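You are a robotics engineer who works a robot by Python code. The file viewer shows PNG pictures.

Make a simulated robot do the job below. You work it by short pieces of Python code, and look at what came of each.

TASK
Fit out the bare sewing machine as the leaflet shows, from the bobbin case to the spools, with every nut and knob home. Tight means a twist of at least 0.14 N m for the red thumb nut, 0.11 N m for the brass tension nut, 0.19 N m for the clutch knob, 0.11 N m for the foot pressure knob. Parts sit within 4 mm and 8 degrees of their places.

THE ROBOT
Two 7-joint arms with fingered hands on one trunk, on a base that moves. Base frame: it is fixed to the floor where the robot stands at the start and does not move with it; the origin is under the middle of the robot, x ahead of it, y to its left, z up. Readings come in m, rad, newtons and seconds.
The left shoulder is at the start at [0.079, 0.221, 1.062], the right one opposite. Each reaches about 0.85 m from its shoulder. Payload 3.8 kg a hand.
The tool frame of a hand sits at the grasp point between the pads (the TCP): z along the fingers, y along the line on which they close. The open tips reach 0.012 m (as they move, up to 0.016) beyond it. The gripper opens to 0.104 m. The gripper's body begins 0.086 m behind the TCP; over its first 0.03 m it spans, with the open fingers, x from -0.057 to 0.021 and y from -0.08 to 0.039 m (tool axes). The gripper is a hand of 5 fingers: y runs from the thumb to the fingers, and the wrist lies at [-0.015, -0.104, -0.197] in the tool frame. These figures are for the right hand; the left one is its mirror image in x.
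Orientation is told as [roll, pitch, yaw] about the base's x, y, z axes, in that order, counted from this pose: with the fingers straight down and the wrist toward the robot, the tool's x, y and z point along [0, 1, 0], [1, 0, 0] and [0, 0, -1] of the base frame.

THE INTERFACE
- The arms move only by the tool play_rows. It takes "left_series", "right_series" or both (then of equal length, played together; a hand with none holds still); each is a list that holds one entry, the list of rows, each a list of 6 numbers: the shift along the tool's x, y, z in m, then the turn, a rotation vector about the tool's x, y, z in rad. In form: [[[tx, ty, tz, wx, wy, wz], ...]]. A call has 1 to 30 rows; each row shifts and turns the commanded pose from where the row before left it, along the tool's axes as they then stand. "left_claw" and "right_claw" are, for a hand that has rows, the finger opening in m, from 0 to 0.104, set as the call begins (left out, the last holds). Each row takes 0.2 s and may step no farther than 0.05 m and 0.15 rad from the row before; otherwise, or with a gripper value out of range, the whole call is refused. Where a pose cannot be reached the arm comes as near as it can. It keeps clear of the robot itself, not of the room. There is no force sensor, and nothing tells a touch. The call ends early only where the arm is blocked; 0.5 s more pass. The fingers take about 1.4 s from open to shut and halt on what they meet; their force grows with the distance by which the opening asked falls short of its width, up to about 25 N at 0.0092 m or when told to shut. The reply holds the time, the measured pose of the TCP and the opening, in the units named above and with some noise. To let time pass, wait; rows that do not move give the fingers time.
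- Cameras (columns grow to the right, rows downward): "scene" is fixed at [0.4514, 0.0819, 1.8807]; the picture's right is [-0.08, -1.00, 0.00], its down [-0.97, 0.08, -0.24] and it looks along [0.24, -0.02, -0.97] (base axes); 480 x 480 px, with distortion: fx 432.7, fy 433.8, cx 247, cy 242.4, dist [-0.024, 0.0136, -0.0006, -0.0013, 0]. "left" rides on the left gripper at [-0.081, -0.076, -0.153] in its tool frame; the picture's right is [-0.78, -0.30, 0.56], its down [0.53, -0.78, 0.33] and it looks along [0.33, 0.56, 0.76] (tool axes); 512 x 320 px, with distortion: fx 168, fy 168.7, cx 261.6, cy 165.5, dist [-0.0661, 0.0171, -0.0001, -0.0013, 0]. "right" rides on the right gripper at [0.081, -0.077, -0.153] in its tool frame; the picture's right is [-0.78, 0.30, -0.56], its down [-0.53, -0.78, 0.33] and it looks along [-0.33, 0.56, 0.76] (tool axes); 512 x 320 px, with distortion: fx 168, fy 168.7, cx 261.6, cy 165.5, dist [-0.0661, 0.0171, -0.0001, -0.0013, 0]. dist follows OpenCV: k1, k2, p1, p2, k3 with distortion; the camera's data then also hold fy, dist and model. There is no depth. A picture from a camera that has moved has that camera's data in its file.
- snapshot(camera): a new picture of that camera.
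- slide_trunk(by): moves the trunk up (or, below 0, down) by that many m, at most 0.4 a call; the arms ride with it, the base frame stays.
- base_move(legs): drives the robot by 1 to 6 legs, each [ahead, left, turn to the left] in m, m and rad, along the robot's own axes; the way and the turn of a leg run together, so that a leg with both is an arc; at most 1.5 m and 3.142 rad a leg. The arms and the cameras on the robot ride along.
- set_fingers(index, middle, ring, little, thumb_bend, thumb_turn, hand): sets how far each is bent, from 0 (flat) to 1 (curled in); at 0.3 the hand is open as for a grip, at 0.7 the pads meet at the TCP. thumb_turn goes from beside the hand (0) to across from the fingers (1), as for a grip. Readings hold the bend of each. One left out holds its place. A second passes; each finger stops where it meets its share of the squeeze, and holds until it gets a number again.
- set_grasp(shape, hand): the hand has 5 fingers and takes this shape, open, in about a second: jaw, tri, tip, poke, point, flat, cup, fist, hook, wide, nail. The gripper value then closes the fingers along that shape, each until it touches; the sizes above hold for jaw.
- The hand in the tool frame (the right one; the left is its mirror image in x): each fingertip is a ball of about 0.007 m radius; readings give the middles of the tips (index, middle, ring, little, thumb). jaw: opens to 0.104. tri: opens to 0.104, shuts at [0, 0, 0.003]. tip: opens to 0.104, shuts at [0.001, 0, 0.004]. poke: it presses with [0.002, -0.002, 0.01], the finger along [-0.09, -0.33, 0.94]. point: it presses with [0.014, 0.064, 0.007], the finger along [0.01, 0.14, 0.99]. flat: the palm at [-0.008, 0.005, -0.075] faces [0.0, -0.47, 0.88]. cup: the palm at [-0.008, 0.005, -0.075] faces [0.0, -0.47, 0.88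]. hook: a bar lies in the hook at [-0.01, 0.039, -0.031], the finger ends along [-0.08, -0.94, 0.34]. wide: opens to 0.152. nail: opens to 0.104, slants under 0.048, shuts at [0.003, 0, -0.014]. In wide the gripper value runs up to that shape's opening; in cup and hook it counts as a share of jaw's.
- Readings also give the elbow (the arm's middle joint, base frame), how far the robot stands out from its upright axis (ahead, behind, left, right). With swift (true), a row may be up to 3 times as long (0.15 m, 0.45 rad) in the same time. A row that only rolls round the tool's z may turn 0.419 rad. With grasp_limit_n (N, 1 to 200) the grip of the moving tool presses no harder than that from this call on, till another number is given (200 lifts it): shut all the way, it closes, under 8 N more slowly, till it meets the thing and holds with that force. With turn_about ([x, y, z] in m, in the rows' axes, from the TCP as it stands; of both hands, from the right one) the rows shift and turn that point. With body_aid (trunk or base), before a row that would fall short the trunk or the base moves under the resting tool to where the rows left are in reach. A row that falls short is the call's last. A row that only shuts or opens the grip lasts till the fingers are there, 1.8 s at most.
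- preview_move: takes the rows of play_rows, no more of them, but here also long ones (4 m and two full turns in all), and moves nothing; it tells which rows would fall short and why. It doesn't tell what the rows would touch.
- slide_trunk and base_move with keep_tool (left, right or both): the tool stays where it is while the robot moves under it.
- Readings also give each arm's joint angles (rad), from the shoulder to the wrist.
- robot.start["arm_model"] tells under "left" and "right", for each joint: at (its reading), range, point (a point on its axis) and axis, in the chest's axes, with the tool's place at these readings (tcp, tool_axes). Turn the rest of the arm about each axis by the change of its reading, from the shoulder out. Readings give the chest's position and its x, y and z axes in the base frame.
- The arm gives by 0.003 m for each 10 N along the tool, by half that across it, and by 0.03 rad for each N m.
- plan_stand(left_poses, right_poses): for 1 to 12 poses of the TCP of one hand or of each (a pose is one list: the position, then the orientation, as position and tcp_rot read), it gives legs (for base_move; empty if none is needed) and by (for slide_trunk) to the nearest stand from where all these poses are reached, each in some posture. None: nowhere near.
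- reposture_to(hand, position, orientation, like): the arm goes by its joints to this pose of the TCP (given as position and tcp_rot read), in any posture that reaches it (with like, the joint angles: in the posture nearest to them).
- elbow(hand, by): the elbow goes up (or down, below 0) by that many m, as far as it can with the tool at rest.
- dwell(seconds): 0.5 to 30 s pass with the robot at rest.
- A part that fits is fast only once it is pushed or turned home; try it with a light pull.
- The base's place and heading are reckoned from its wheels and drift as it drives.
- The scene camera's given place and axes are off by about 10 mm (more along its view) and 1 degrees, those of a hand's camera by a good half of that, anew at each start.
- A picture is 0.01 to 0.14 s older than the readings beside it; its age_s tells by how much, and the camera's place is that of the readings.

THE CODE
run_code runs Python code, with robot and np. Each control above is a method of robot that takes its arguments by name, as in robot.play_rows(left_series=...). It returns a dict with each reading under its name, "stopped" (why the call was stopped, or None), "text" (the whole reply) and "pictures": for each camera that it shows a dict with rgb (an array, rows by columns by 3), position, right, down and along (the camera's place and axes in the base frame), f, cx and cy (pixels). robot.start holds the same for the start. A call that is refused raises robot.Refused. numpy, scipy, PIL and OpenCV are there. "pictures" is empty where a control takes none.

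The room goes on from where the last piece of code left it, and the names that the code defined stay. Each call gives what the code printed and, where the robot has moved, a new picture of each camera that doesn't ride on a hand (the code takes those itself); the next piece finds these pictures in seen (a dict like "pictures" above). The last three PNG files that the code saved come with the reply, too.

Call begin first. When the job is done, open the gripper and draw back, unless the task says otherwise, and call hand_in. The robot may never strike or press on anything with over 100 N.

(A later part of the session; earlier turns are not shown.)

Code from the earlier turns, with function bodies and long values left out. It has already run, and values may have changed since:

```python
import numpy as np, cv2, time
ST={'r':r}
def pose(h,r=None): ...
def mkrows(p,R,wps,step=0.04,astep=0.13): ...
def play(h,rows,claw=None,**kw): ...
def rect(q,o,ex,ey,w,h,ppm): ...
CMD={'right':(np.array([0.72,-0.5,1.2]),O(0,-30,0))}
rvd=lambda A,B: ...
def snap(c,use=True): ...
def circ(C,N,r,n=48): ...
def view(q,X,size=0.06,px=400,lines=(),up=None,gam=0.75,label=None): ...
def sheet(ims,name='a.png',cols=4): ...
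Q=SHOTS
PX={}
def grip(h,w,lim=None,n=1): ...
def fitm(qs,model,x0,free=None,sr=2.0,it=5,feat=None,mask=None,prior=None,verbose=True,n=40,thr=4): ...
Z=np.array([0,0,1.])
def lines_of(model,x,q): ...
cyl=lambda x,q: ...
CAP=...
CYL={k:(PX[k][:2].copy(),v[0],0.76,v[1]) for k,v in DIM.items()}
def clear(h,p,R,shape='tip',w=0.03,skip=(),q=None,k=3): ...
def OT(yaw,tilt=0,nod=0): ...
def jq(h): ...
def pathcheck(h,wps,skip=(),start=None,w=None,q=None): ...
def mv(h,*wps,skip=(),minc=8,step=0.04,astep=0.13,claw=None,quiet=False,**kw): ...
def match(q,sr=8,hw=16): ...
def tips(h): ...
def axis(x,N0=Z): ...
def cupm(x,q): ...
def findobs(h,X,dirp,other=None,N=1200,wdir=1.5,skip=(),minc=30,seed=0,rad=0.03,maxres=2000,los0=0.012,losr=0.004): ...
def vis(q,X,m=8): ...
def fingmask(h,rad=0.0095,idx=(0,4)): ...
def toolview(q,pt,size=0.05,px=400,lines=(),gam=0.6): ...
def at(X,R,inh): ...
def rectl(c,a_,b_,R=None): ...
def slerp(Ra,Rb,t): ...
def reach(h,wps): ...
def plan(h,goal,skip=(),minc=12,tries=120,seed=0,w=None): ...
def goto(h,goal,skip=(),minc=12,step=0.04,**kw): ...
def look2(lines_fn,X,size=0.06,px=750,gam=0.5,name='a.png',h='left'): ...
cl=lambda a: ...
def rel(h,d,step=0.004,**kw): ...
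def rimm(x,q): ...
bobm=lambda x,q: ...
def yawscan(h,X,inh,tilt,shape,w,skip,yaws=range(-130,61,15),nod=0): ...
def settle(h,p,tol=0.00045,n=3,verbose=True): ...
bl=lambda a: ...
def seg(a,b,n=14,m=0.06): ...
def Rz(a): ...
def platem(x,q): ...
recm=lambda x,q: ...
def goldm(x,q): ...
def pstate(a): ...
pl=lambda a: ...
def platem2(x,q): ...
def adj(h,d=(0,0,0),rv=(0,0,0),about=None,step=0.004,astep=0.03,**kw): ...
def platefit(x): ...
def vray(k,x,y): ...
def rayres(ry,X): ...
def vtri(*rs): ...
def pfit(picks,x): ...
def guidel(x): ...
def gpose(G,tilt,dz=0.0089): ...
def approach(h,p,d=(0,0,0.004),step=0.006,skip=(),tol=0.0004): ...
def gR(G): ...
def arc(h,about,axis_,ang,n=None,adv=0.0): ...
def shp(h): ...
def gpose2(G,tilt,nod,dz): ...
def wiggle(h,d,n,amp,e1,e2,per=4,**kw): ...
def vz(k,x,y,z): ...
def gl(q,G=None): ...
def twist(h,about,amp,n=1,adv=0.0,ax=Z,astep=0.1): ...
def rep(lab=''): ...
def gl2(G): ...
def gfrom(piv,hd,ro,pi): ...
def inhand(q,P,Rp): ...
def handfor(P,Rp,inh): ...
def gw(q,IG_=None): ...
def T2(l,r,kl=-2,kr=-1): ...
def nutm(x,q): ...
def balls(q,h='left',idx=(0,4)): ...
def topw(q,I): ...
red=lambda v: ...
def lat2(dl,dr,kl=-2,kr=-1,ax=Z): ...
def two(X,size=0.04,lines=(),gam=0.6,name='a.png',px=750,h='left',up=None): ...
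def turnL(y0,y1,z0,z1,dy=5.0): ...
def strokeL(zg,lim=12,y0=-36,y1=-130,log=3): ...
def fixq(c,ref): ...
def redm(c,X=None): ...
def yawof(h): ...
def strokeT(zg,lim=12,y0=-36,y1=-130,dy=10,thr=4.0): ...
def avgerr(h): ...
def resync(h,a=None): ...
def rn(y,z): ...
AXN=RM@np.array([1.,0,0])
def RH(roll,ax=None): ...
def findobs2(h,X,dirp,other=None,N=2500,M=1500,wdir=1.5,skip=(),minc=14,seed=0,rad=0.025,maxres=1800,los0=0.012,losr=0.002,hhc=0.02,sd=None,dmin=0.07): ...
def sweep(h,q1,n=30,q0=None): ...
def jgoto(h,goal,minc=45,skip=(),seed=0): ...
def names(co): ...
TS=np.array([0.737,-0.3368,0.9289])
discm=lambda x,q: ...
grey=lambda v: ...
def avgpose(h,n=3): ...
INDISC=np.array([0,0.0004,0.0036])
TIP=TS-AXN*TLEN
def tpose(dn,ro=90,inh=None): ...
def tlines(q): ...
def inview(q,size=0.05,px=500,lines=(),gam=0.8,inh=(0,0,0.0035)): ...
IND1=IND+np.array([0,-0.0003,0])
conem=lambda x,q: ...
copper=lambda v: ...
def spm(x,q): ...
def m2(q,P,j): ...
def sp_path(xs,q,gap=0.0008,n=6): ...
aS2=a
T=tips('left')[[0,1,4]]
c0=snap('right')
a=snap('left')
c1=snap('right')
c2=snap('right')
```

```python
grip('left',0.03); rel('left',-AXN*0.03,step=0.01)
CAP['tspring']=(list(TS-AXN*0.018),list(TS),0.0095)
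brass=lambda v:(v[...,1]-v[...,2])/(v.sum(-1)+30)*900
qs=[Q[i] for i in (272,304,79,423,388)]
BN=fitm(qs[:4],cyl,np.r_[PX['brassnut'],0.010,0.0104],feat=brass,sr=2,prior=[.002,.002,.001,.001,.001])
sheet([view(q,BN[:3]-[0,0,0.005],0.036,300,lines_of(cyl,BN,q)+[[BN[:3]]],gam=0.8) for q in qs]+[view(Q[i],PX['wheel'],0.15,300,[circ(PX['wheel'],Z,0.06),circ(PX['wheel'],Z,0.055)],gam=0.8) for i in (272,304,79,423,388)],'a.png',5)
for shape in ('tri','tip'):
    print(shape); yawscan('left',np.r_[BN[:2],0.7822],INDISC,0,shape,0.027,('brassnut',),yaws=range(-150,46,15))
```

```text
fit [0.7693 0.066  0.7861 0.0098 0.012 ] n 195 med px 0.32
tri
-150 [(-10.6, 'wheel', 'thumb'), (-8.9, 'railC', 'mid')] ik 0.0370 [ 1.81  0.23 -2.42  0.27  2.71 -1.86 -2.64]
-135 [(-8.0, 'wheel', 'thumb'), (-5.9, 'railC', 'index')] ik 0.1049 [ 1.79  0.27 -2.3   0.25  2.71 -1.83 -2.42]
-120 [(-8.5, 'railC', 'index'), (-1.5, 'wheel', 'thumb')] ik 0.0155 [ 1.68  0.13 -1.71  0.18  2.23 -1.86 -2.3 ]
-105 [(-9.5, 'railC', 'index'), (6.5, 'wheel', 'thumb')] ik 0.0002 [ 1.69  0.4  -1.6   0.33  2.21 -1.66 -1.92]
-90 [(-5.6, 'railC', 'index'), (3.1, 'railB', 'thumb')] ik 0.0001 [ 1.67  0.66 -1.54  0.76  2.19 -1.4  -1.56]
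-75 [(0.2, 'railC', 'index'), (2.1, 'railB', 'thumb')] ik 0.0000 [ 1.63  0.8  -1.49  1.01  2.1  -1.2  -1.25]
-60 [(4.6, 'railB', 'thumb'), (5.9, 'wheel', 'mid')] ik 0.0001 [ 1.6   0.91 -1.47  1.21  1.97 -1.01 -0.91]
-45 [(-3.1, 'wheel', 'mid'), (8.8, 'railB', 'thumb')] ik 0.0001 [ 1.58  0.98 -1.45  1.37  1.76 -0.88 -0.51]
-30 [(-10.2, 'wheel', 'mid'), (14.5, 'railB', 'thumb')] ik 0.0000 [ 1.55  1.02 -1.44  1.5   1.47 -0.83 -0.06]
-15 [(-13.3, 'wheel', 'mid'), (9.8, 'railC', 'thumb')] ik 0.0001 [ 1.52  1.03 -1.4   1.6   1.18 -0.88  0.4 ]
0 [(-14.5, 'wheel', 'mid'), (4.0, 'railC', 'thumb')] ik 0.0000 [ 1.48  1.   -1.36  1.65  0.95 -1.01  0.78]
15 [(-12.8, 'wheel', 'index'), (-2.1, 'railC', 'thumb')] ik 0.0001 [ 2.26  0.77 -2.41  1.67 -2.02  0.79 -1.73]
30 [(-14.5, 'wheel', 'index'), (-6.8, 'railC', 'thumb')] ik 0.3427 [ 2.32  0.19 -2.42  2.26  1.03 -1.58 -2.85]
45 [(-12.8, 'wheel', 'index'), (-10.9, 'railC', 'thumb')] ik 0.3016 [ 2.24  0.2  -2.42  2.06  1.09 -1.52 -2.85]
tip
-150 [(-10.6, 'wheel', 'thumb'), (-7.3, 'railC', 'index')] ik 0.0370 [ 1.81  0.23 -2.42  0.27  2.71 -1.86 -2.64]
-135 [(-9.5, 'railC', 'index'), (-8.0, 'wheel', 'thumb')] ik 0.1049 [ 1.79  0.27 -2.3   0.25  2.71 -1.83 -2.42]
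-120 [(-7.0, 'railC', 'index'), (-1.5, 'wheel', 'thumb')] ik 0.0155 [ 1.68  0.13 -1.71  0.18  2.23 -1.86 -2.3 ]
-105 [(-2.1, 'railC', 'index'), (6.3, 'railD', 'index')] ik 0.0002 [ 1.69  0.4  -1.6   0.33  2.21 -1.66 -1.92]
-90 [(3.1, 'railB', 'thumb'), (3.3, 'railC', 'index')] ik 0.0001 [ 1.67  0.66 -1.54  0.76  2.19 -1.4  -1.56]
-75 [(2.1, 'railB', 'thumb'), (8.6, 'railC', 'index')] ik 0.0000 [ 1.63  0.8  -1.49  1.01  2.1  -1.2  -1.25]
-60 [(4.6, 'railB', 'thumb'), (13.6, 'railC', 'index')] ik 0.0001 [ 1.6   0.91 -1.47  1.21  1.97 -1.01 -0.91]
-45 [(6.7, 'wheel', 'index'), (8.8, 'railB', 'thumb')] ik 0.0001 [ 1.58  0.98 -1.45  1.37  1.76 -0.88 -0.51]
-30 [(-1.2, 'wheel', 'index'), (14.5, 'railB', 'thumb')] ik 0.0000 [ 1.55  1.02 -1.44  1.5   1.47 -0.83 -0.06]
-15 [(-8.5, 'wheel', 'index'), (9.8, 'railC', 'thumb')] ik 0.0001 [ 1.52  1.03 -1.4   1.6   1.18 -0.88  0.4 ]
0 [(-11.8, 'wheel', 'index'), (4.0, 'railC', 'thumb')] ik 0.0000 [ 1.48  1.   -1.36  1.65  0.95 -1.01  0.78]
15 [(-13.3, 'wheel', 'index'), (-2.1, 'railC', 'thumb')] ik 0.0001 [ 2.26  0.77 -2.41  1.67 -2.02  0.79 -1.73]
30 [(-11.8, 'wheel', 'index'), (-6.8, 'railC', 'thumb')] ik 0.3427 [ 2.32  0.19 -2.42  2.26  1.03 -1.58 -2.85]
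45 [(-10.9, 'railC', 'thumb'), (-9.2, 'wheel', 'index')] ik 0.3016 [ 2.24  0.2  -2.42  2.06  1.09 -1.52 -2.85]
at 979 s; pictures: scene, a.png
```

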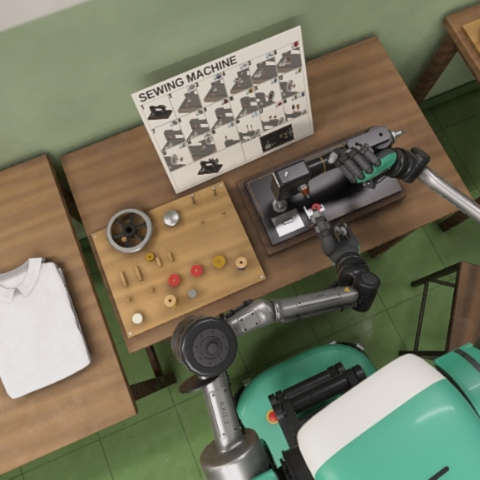

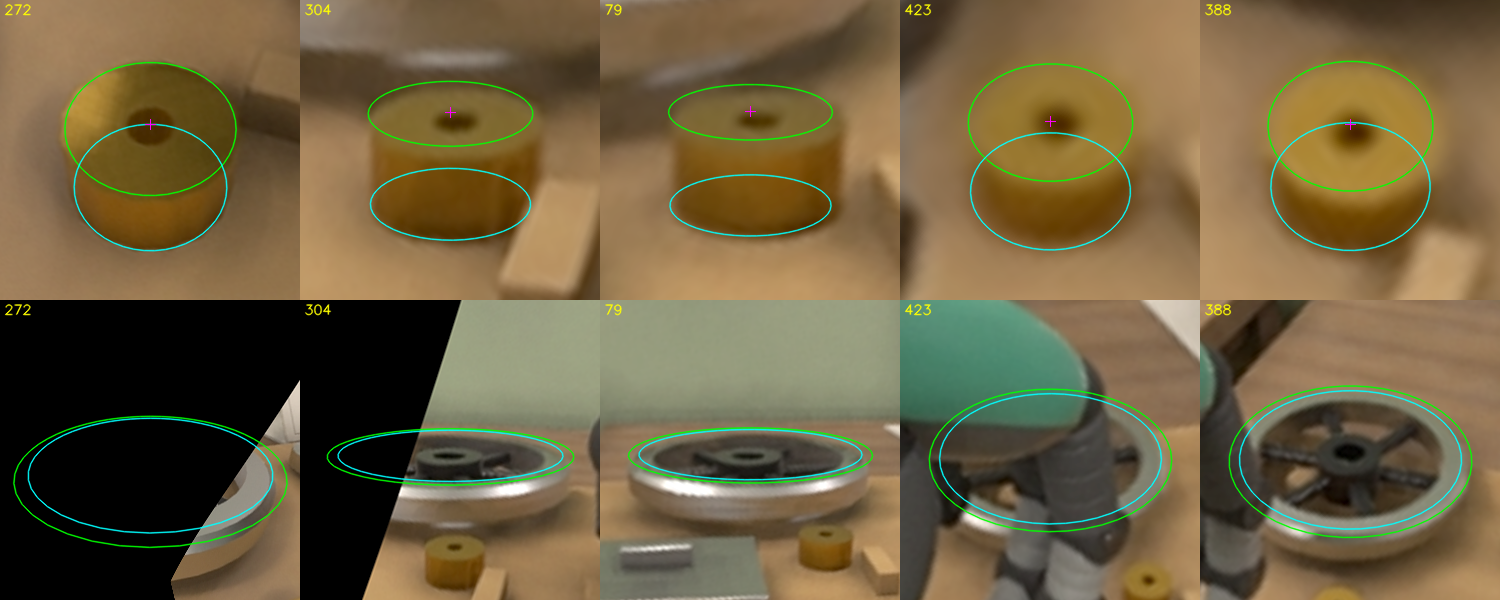

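```python
BN=np.r_[0.7690,0.0654,0.785,0.0102,0.011]
CYL['wheel']=(PX['wheel'][:2].copy(),0.059,0.76,0.798)
grip('left',0.026,8)
Rg=OT(-60); pg=at(np.r_[BN[:2],0.7824],Rg,np.array([0,0.0002,0.0036]))
mv('left',*[tpose(0.075,ro) for ro in (140,115,90)])
goto('left',(pg+[0,0,0.05],Rg)); print(resync('left'))
mv('left',(pg+[0,0,0.012],Rg),skip=('brassnut',),step=0.02,minc=4); a=settle('left',pg+[0,0,0.012])
sheet([view(a,BN[:3],0.1,750,l,gam=0.8) for l in ((),lines_of(cyl,BN,a)+balls(a,'left',(0,1,4)))],'a.png',2); print(clear('left',pg,Rg,'tri',0.026,('brassnut','board','table'),k=4))
```

```text
mv left (40.4, 'tstud', 'index') (84.2, 'little', 'palm')
mv left (30.1, 'wheel', 'mid') (88.4, 'little', 'palm')
(array([ 2.2, -0.5, -2.7]), array([ 0.0087, -0.0025,  0.0023]))
mv left (7.5, 'wheel', 'mid') (426.4, 'index', 'thumb')
settle err mm [0.36 0.32 0.36] nm 91 it 0
[(5.6, 'railC', 'index'), (5.7, 'railB', 'thumb'), (7.4, 'wheel', 'mid'), (13.7, 'railD', 'index')]
at 990 s; pictures: scene, a.png
```

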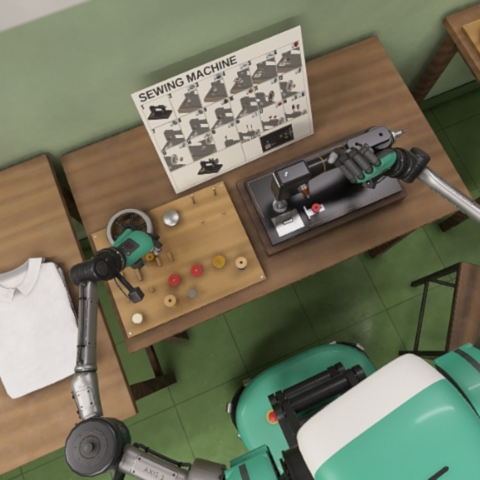

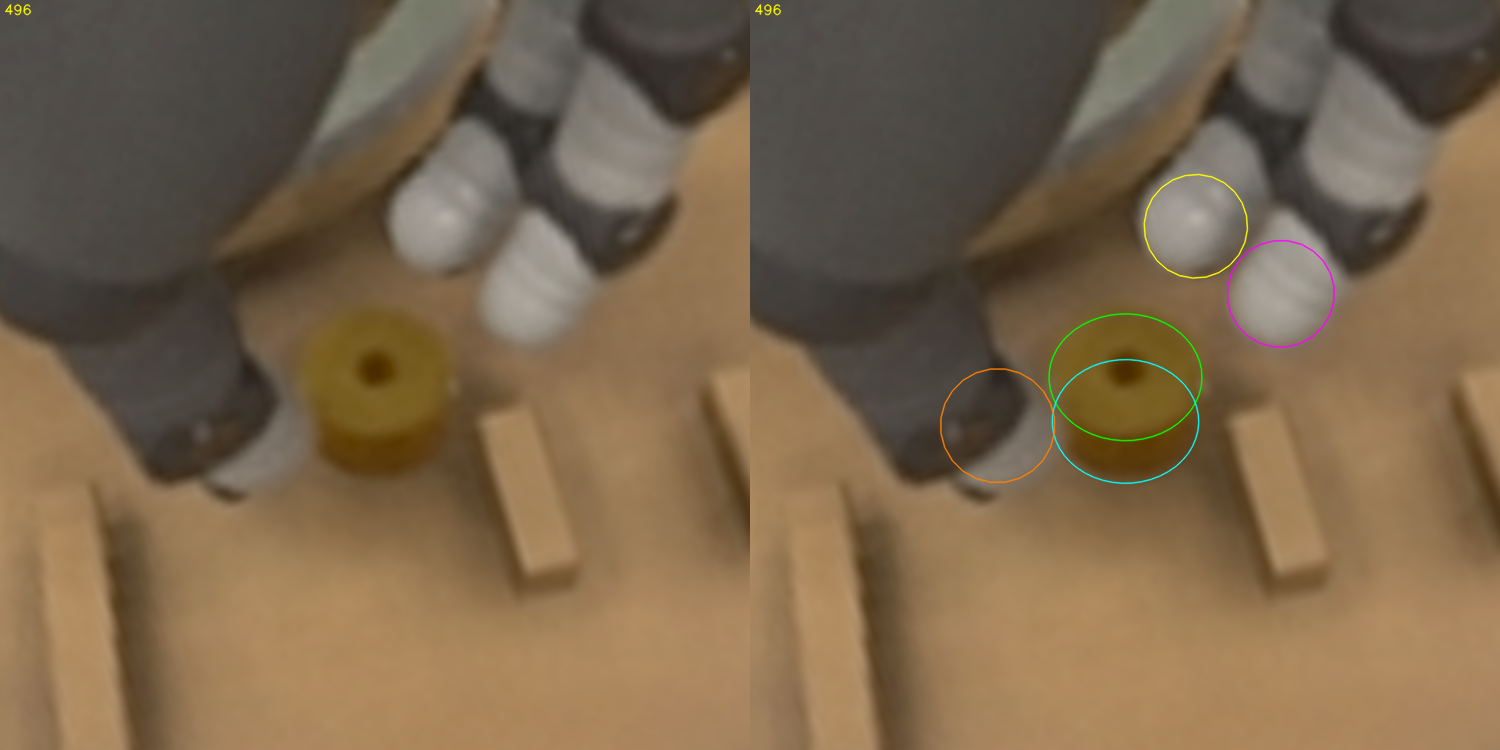

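```python
dd=np.array([0.0007,-0.0002,0]); BN[:3]+=dd; pg=pg+dd
a=approach('left',pg)
grip('left',0.0,6); b=snap('left'); print(ST['r']['left_grip_width'],(tips('left')[[0,1,4]]*1e3).round(1).ravel())
rel('left',[0,0,0.008],step=0.002); c=snap('left'); print(ST['r']['left_grip_width'],(tips('left')[[0,1,4]]*1e3).round(1).ravel(),(c['vp']-pg)*1e3)
sheet([inview(q,lines=lines_of(cyl,BN+np.r_[0,0,q['vp'][2]-a['vp'][2],0,0],q)) for q in (a,b,c)],'a.png',3)
```

```text
settle err mm [ 0.28 -0.37 -0.06] nm 88 it 1
0.0134 [ -9.5  13.9   4.5   8.7  13.4   3.8  -0.7 -14.9   2.8]
0.013 [ -8.6  12.9   4.    8.7  13.4   3.8  -0.7 -14.9   2.8] [0.6994 0.5387 7.7899]
at 998 s; pictures: scene, a.png
```

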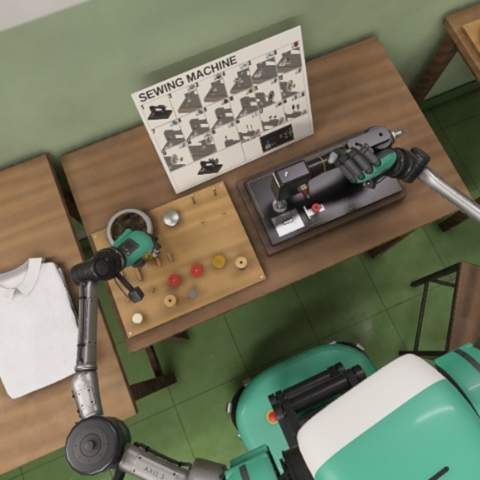

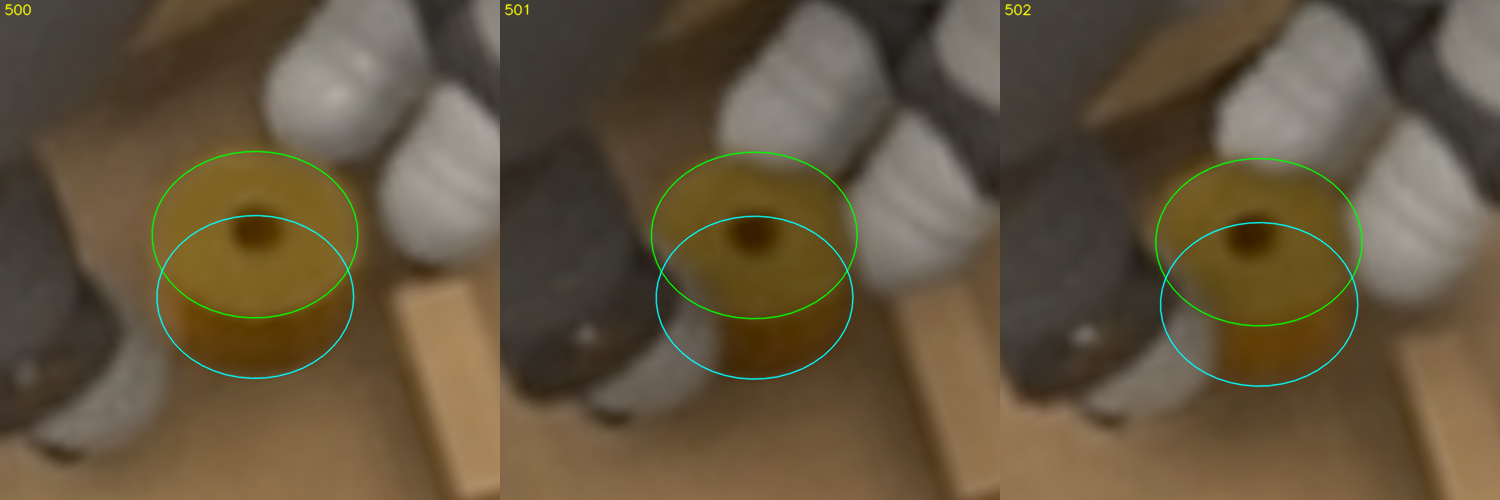

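```python
CYL.pop('brassnut',None)
IND=np.array([0.0003,0.0003,0.012])
mv('left',(CMD['left'][0]+[0,0,0.06],None),step=0.02,minc=4)
goto('left',tpose(0.065),step=0.025,astep=0.08); mv('left',*[tpose(0.065,ro) for ro in (115,140,165)],astep=0.1); print(resync('left'))
mv('left',tpose(0.035,165),step=0.01,skip=('tstud',)); settle('left',tpose(0.035,165)[0],tol=0.0003)
def nlines(q,h='left'):
    C=q0_['vp']+q0_['vR']@IND; N=q0_['vR'][:,2]; return [circ(C,N,0.01),circ(C-N*0.011,N,0.01),circ(C-N*0.011,N,0.0024)]+tlines(q)
q0_=snap('left'); a,c=two(TIP-AXN*0.008,0.05,nlines)
```

```text
mv left (8.6, 'wheel', 'mid') (416.6, 'index', 'thumb')
mv left (31.2, 'tstud', 'mid') (83.1, 'little', 'palm')
OFF [-0.0022 -0.0005 -0.0033] [ 0.01   -0.0046  0.0021]
time_s: 1009.8
left_position: [0.7323, -0.0974, 0.9258]
left_tcp_rot: [1.589, 1.319, -1.22]
left_grip_width: 0.0134
left_shape: tri
left_bend: [0.65, 0.65, 1.0, 1.0, 0.64, 1.0]
left_fingertips: [[-0.0086, 0.0133, 0.0043], [0.0094, 0.0123, 0.004], [0.0254, -0.0049, -0.063], [0.0366, -0.0058, -0.0689]
mv left (39.4, 'tstud', 'thumb') (83.1, 'little', 'palm')
(array([-2.3, -0.1, -3.5]), array([-0.0085,  0.0055, -0.0022]))
mv left (18.6, 'tspring', 'thumb') (81.8, 'little', 'cam')
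settle err mm [-0.3  -0.12 -0.25] nm 88 it 2
nm 88 33 vp-cmd [ 1.4 -0.4  0.8] w 0.0127 [ -8.6  13.3   4.3   1.1 -16.3   3.2]
at 1012 s; pictures: scene, a.png
```

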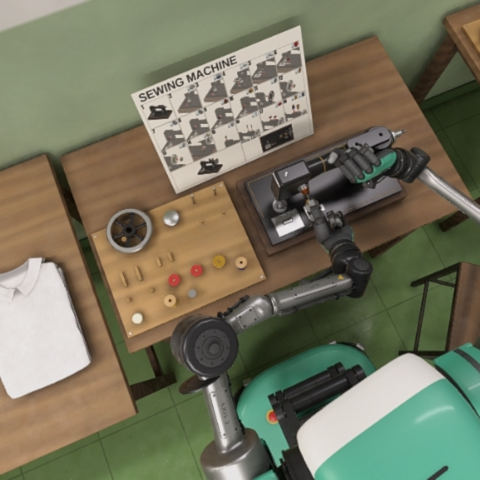

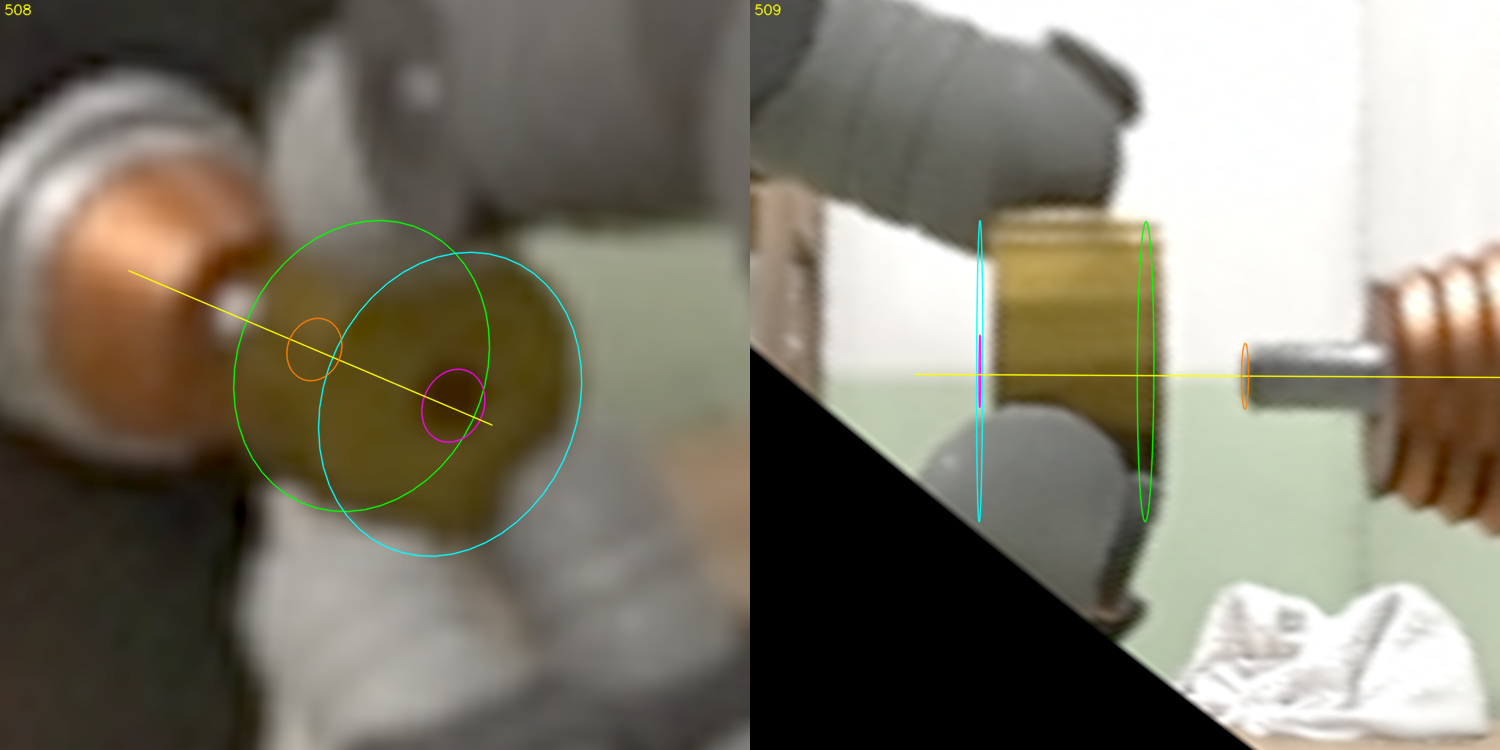

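```python
pt=a['vp']+np.array([0,0.0005,-0.0004])+AXN*0.005
rel('left',pt-a['vp'],step=0.002); a1=settle('left',pt,tol=0.00025); c1=snap('right'); e0=a1['vp']-CMD['left'][0]
for i in range(5):
    rel('left',AXN*0.002,step=0.0007); a=snap('left'); e=a['vp']-CMD['left'][0]-e0; print(i,(e*1e3).round(1),((a['vp']-pt)*1e3).round(1))
    if e[0]<-0.0013: break
a,c=two(TIP-AXN*0.002,0.05,())
sheet([view(q,TIP-AXN*0.002,0.05,750,tlines(q),gam=0.6) for q in(a1,c1)],'b.png',2)
```

```text
settle err mm [-0.25  0.04 -0.38] nm 88 it 3
0 [-0.4 -0.1 -0.9] [ 1.9 -0.1 -0.5]
1 [ 0.1 -0.2 -0.8] [ 4.3 -0.3 -0.4]
2 [ 0.9 -0.2 -0.3] [ 7.1 -0.3  0.1]
3 [-0.6 -0.2 -0.3] [ 7.7 -0.3  0. ]
4 [-1.8 -0.1 -0.3] [ 8.5 -0.3  0. ]
nm 87 33 vp-cmd [-0.6 -0.8  0.4] w 0.0141 [ -8.9  13.8   3.    0.6 -14.4   2.9]
at 1019 s; pictures: scene, a.png, b.png
```

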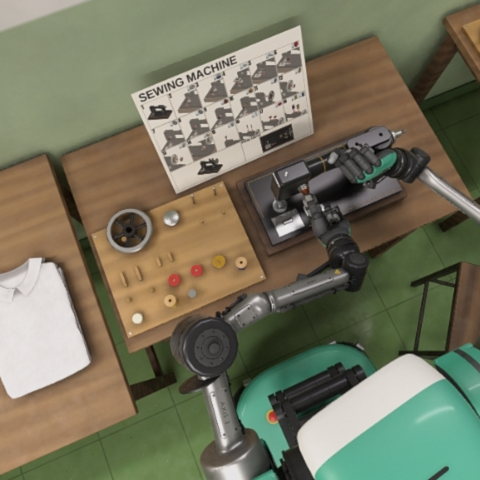

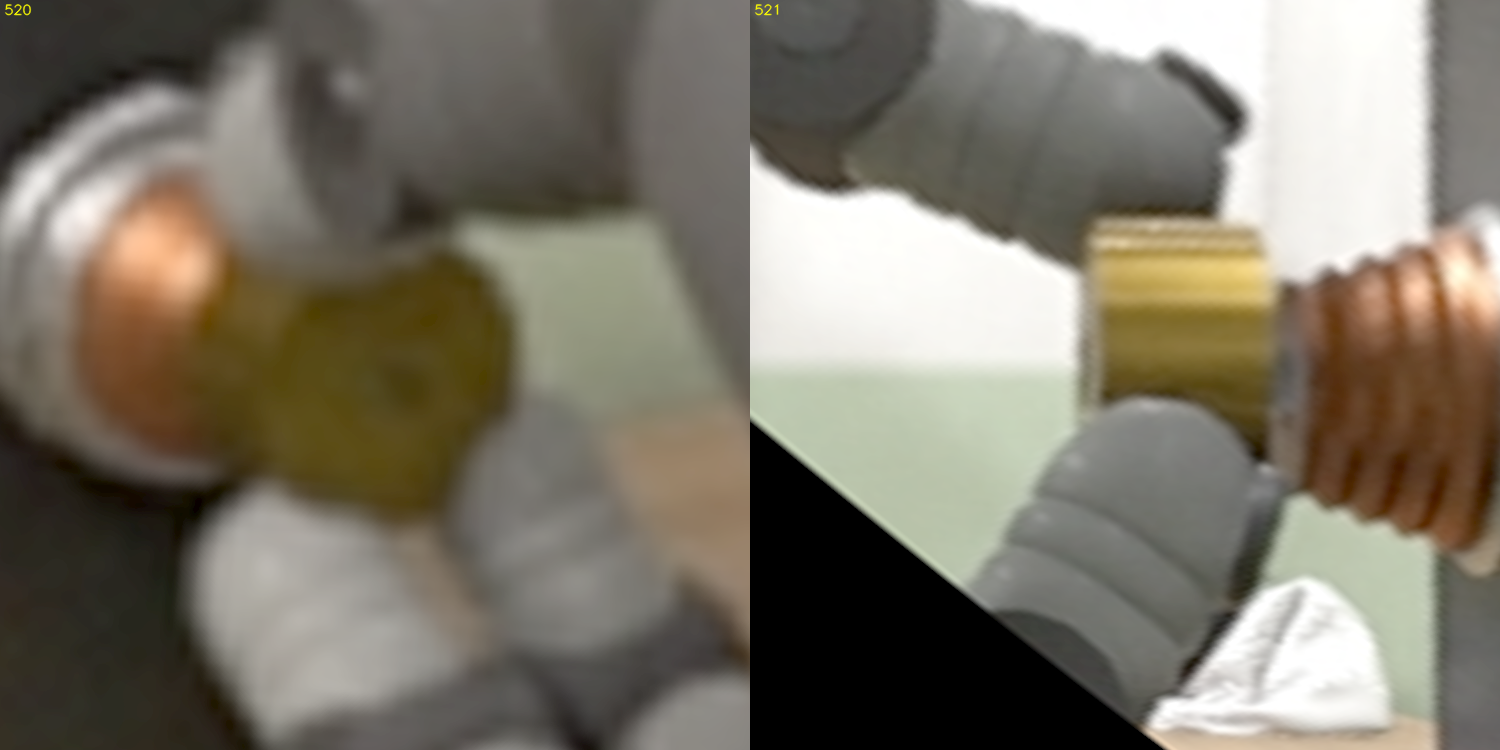

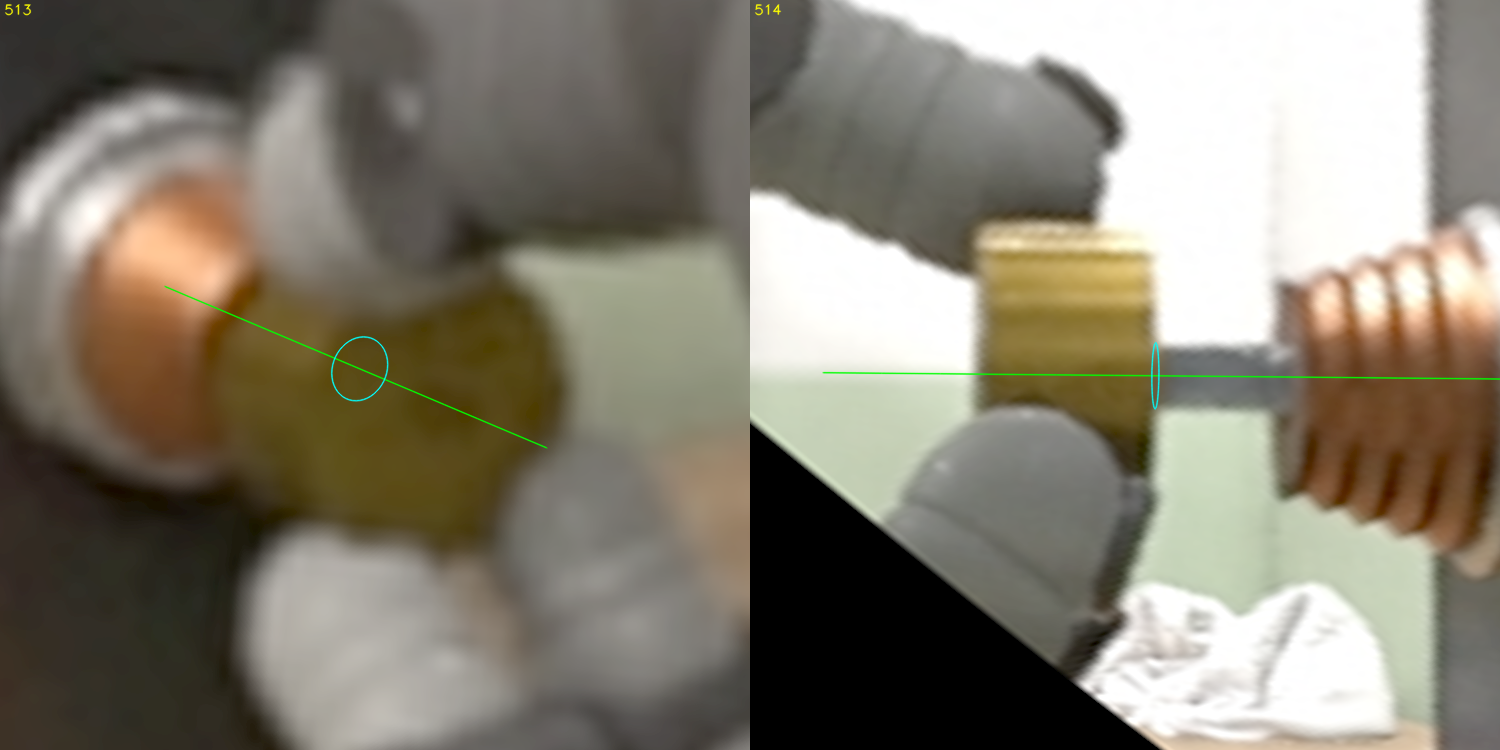

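```python
def rollto(h,ang,adv=0.0,about=None,ax=None,da=0.2):
    "roll the commanded pose about a fixed axis"
    ax=AXN if ax is None else ax; wps=arc(h,TS if about is None else about,ax,np.radians(ang),n=max(1,int(np.ceil(abs(np.radians(ang))/da))),adv=adv)
    r=play(h,mkrows(*CMD[h],wps,0.04,0.15)); CMD[h]=wps[-1]
    if r.get('stopped'): print('STOP',r['stopped'])
    return r
REFT=c
def brassm(c):
    "distance of the nut's back face from the back plate (mm)"
    c=fixq(c,REFT); ppm=20000; o=TS-AXN*0.040+Z*0.006
    im=rect(c,o,AXN,-Z,0.028+1e-9,0.012+1e-9,ppm).astype(float); return im
print(pathcheck('left',arc('left',TS,AXN,np.radians(25)),('tstud','tspring')))
rollto('left',22,da=0.1); c1=snap('right')
grip('left',0.027,n=2); c2=snap('right'); print(resync('left'))
INN3=np.array([0,0.0003,0.0036])
W=[tpose(0.029,ro,INN3) for ro in range(180,20,-15)]
print(pathcheck('left',W,('tstud',)),reach('left',W))
sheet([view(fixq(q,REFT),TS-AXN*0.024,0.04,500,gam=0.6) for q in(REFT,c1,c2)],'a.png',3)
```

```text
((16.0, 'tdisc', 'thumb'), (78.7, 'little', 'cam'), 0.0)
(array([ 1.6, -0.3,  0.4]), array([ 0.0049, -0.004 ,  0.0061]))
((8.7, 'tspring', 'thumb'), (64.1, 'little', 'palm'), 0.0002) True
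at 1022 s; pictures: scene, a.png
```

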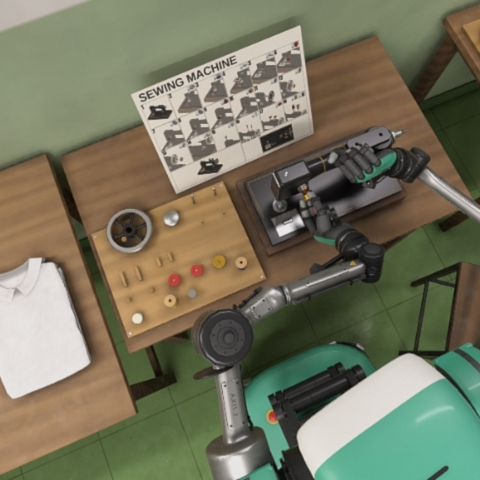

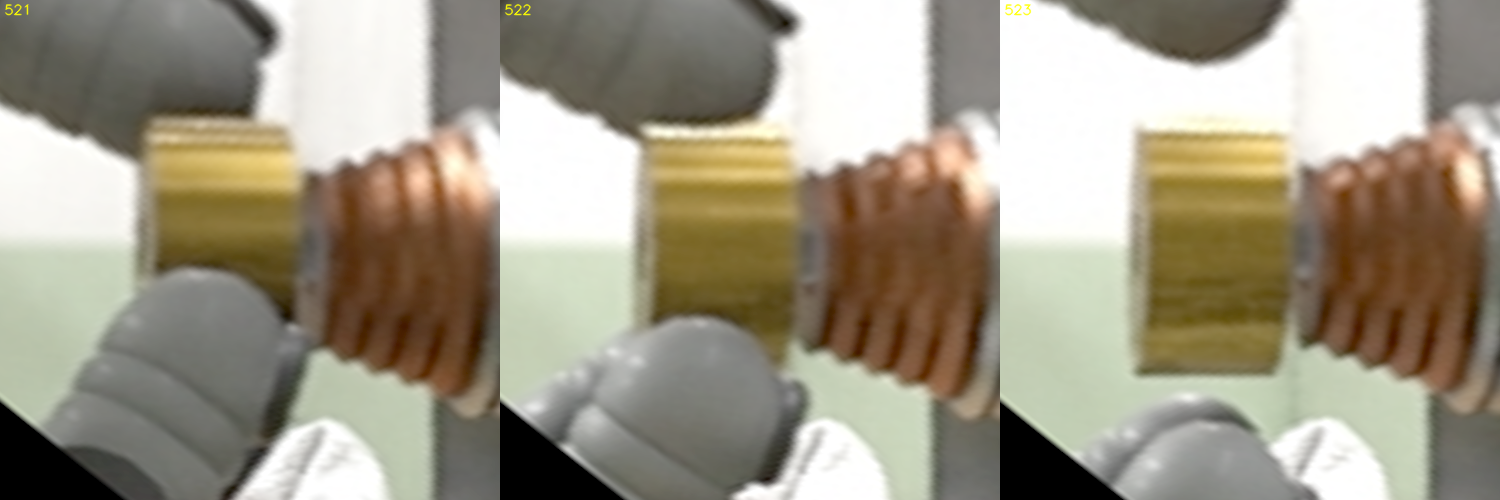

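```python
def brassm(c):
    ppm=20000; o=TS-AXN*0.040+Z*0.005
    im=rect(c,o,AXN,-Z,0.030+1e-9,0.010+1e-9,ppm).astype(float); y=((im[...,1]-im[...,2])/(im.sum(-1)+30)).mean(0); r=((im[...,0]-im[...,1])/(im.sum(-1)+30)).mean(0)
    yy=y-r*0.9; th=(np.median(yy[200:330])+np.median(yy[:80]))/2; ii=np.where(yy>th)[0]; return round(40-ii.min()/20,2),round(40-ii[ii<480].max()/20,2)
def rollof(h,ax=None):
    R=RH(0,ax).T@CMD[h][1]; return np.degrees(np.arctan2(R[1,0],R[0,0]))%360
def strokeN(dn,lim=10,r0=35,r1=185,chunk=30,thr=2.2,push=0.0008):
    r=rollof('left'); grip('left',0.031)
    W=[tpose(dn+0.006,ro,INN3) for ro in np.linspace(r,r0,int(abs(r-r0)/12)+2)]
    mv('left',*W,skip=('tstud',),astep=0.15,quiet=True,minc=5); e=resync('left')
    mv('left',tpose(dn,r0,INN3),skip=('tstud',),step=0.003,quiet=True,minc=3); settle('left',tpose(dn,r0,INN3)[0],tol=0.0006,n=1,verbose=False)
    grip('left',0.0,lim); rel('left',AXN*push); t0=tips('left')*1e3; L=[]; r=r0; hit=False
    while r<r1-0.1:
        d=min(chunk,r1-r); rollto('left',d,adv=0.0007*d/360,da=0.13); r+=d; t=tips('left')*1e3; L.append((t[4,0]-t0[4,0],(t[0,0]+t[1,0]-t0[0,0]-t0[1,0])/2))
        if L[-1][1]-L[-1][0]>thr+1.2: hit=True; break
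    e2=avgerr('left'); w=ST['r']['left_grip_width']
    grip('left',0.029,n=2); c=snap('right'); print('r',r,'drift',e[0],'thumb/fing',np.round(L,1).tolist(),'err',e2.round(1),'w %.1f'%(w*1e3),'pos',brassm(c)); return c,hit
print(brassm(c2)); cs=[c2]
for i in range(2):
    c,hit=strokeN(0.0275); cs.append(c)
    if hit: break
sheet([view(q,TS-AXN*0.024,0.04,500,gam=0.6) for q in cs],'a.png',3)
```

```text
(np.float64(31.6), np.float64(20.8))
r 185 drift [ 0.4 -0.1  1.5] thumb/fing [[-1.8, 0.5], [-0.3, 0.4], [-0.7, 0.5], [-1.5, 0.5], [-1.5, 0.5]] err [-0.7  1.3  1. ] w 14.1 pos (np.float64(31.4), np.float64(20.4))
r 185 drift [-0.4 -0.7 -0.1] thumb/fing [[-0.6, -0.3], [-0.6, 0.2], [0.6, -0.4], [-0.4, -1.0], [-0.4, -1.0]] err [-1.5  0.5  0.4] w 11.3 pos (np.float64(31.15), np.float64(20.25))
at 1058 s; pictures: scene, a.png
```

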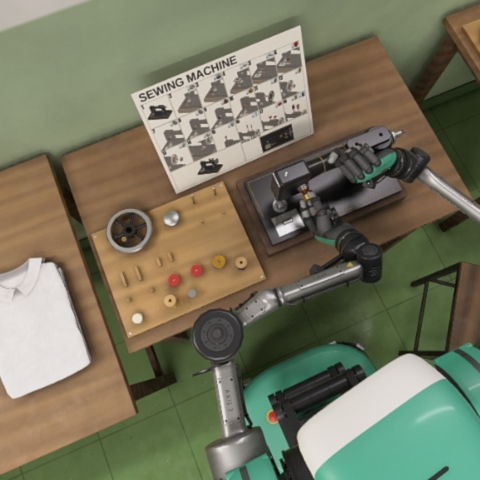

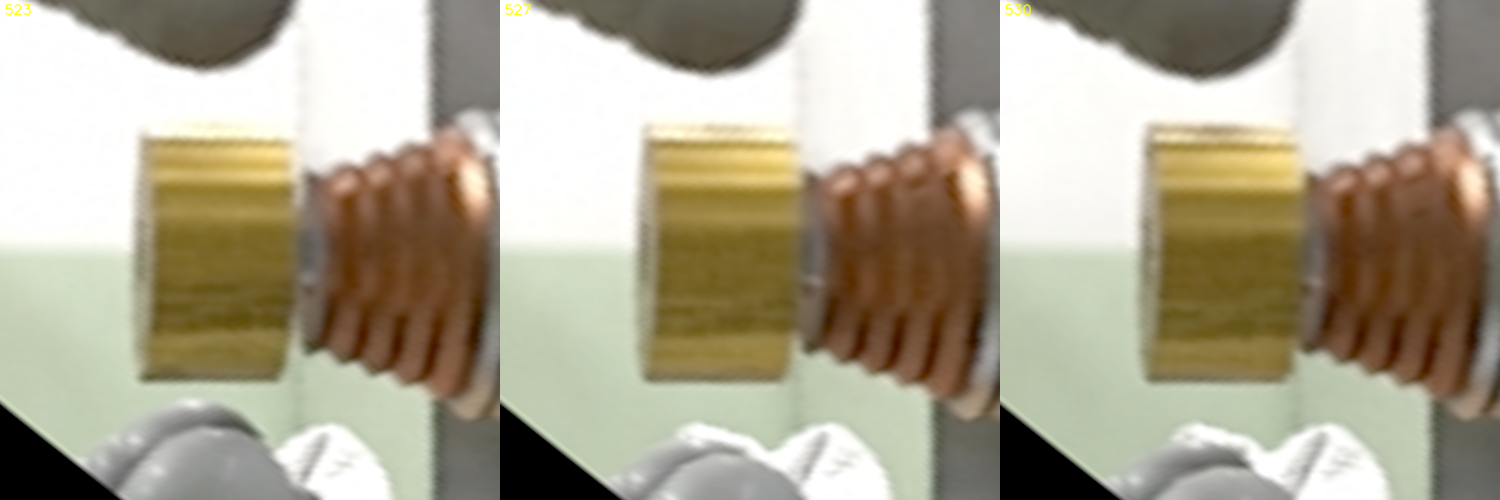

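```python
cs=[]; dn=0.0270
for i in range(5):
    c,hit=strokeN(dn,chunk=50); cs.append(c); dn-=0.00028
    if hit: break
sheet([view(q,TS-AXN*0.022,0.036,300,gam=0.6) for q in cs],'a.png',5)
```

```text
r 185 drift [-0.6 -0.5 -0. ] thumb/fing [[-0.4, -0.1], [0.9, 0.4], [1.3, 0.2]] err [-1.   0.7  1.2] w 11.4 pos (np.float64(30.8), np.float64(19.9))
r 185 drift [-0.8  0.2 -0.5] thumb/fing [[0.0, 0.0], [0.0, -0.2], [-1.2, -0.1]] err [ 0.3  0.2 -0.1] w 14.9 pos (np.float64(30.5), np.float64(19.55))
r 185 drift [-0.  -0.5  1.4] thumb/fing [[0.1, 0.3], [-0.3, 0.5], [-0.6, 0.0]] err [-1.   1.1 -1.2] w 13.1 pos (np.float64(30.1), np.float64(19.2))
r 185 drift [-0.2 -0.1 -0.4] thumb/fing [[0.0, 0.8], [0.7, -0.3], [0.7, -0.3]] err [0.1 0.7 0. ] w 10.2 pos (np.float64(29.65), np.float64(18.6))
r 185 drift [ 0.5 -0.4  0.2] thumb/fing [[-1.8, 0.6], [0.5, 0.8], [-0.3, -0.6]] err [-2.2  0.3 -1.5] w 9.1 pos (np.float64(29.3), np.float64(18.3))
at 1143 s; pictures: scene, a.png
```

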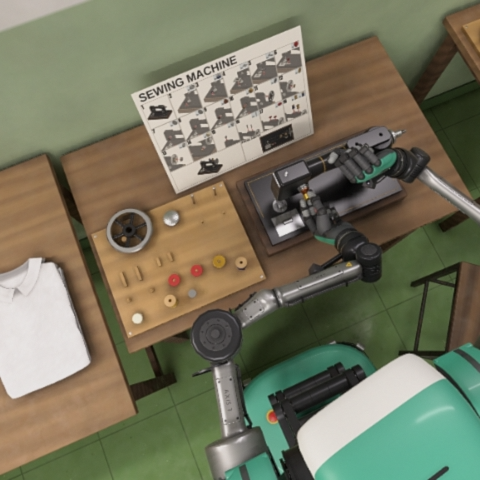

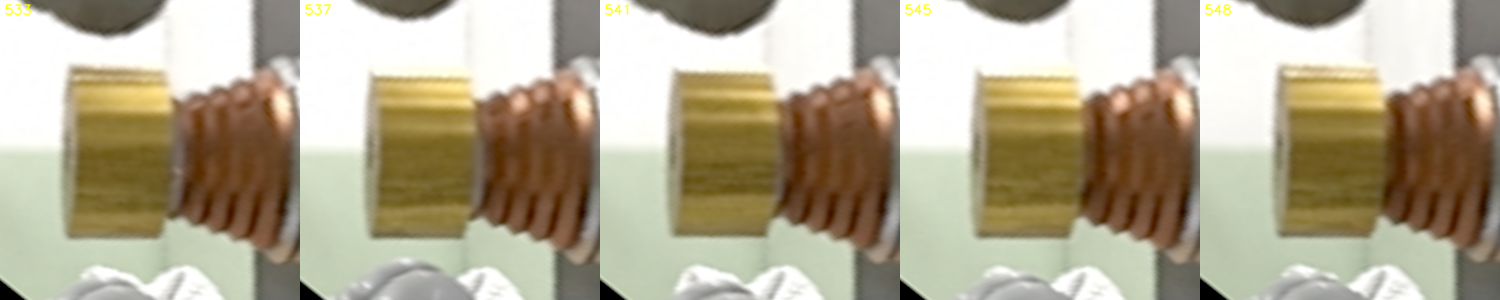

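```python
cs=[]; dn=0.0255
for i in range(3):
    c,hit=strokeN(dn,chunk=25,lim=12); cs.append(c); dn-=0.0002
    if hit: break
sheet([view(q,TS-AXN*0.019,0.04,500,gam=0.6) for q in cs],'a.png',3)
```

```text
r 185 drift [-1.1 -0.3  0.2] thumb/fing [[-0.2, -0.1], [-0.2, -0.1], [0.6, -0.3], [-0.3, -0.4], [1.2, -0.6], [1.2, -0.6]] err [ 0.6  1.4 -0.3] w 11.9 pos (np.float64(28.75), np.float64(17.75))
r 185 drift [-0.6 -0.6  0. ] thumb/fing [[0.0, -1.7], [0.0, -2.1], [0.0, -0.2], [0.0, 0.2], [0.0, 0.2], [0.0, -0.7]] err [ 0.6  1.1 -1. ] w 13.6 pos (np.float64(28.3), np.float64(17.3))
r 185 drift [0.  0.4 0.7] thumb/fing [[-0.6, -1.3], [0.0, -1.3], [0.0, -1.4], [0.0, -0.6], [-1.2, -0.6], [3.4, -0.8]] err [ 0.5  0.7 -0.5] w 13.1 pos (np.float64(28.45), np.float64(17.45))
at 1199 s; pictures: scene, a.png
```

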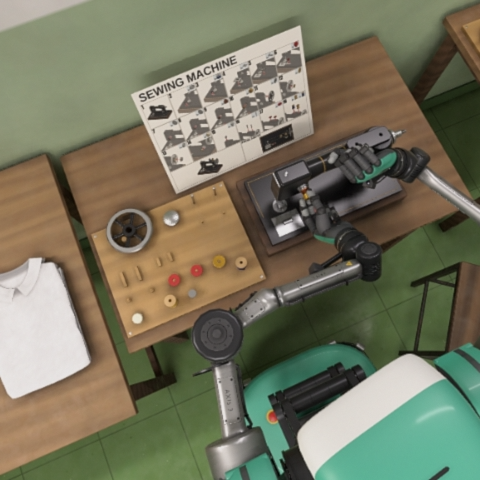

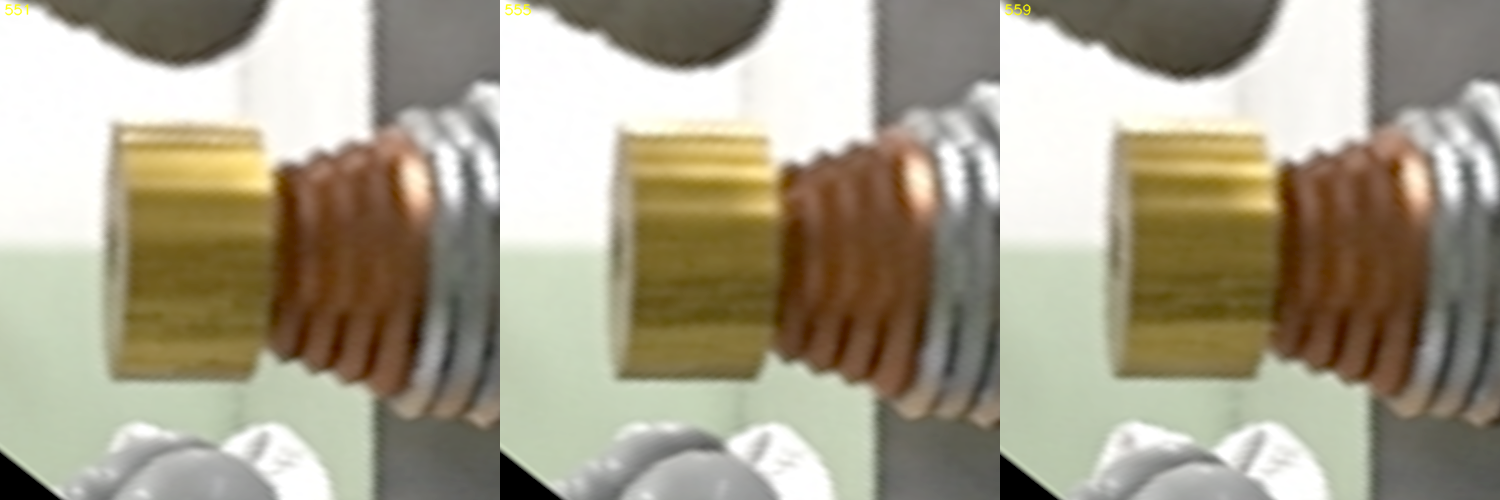

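```python
def regripN(dn,r0,lim):
    r=rollof('left'); grip('left',0.031)
    W=[tpose(dn+0.006,ro,INN3) for ro in np.linspace(r,r0,int(abs(r-r0)/12)+2)]
    mv('left',*W,skip=('tstud',),astep=0.15,quiet=True,minc=5); e=resync('left')
    mv('left',tpose(dn,r0,INN3),skip=('tstud',),step=0.003,quiet=True,minc=2); settle('left',tpose(dn,r0,INN3)[0],tol=0.0004,n=2,verbose=False)
    grip('left',0.0,lim)
regripN(0.0235,115,20); cs=[snap('right')]
def logt(h,lab):
    print(lab,(CMD[h][1].T@avgerr(h)).round(1),(rvd(CMD[h][1],pose(h)[1])*1e3).round(0),(tips(h)[[0,1,4]]*1e3).round(1).tolist(),'%.1f'%(ST['r'][h+'_grip_width']*1e3))
logt('left',115)
for r_ in range(125,186,10):
    rollto('left',10,da=0.06); logt('left',r_)
    if r_ in (145,165,185): cs.append(snap('right'))
    if np.abs(avgerr('left')).max()>4.5 or abs(tips('left')[4,0])>0.006: cs.append(snap('right')); break
sheet([view(q,TS-AXN*0.022,0.05,375,gam=0.6) for q in cs],'a.png',4)
```

```text
115 [-0.5  1.3  0.1] [1. 0. 5.] [[-8.1, 11.8, 3.6], [9.0, 12.8, 3.9], [0.1, -16.5, 2.6]] 15.4
125 [ 0.1  0.9 -0.1] [5. 0. 7.] [[-8.5, 11.7, 4.4], [9.1, 11.7, 3.9], [-1.0, -15.0, 1.7]] 13.2
135 [ 0.5  1.4 -0.2] [-2.  8.  4.] [[-10.2, 12.0, 3.9], [10.1, 11.2, 2.6], [0.4, -13.9, 1.8]] 12.0
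145 [ 0.8  1.7 -0.4] [7. 1. 5.] [[-9.5, 11.7, 3.7], [9.5, 10.3, 3.6], [-0.9, -14.0, 2.2]] 11.8
155 [ 1.2  0.3 -1. ] [7. 3. 7.] [[-10.9, 12.3, 4.3], [9.5, 10.3, 3.6], [-2.2, -13.8, 1.8]] 11.9
165 [ 1.8  0.7 -1.2] [11.  3.  3.] [[-8.2, 12.5, 4.1], [8.7, 9.4, 2.3], [-2.2, -13.8, 1.8]] 11.0
175 [4.3 3.3 0.3] [ 4. -3.  6.] [[-9.2, 9.9, 3.7], [8.3, 6.3, 3.2], [11.1, -4.6, -1.5]] 5.9
at 1212 s; pictures: scene, a.png
```

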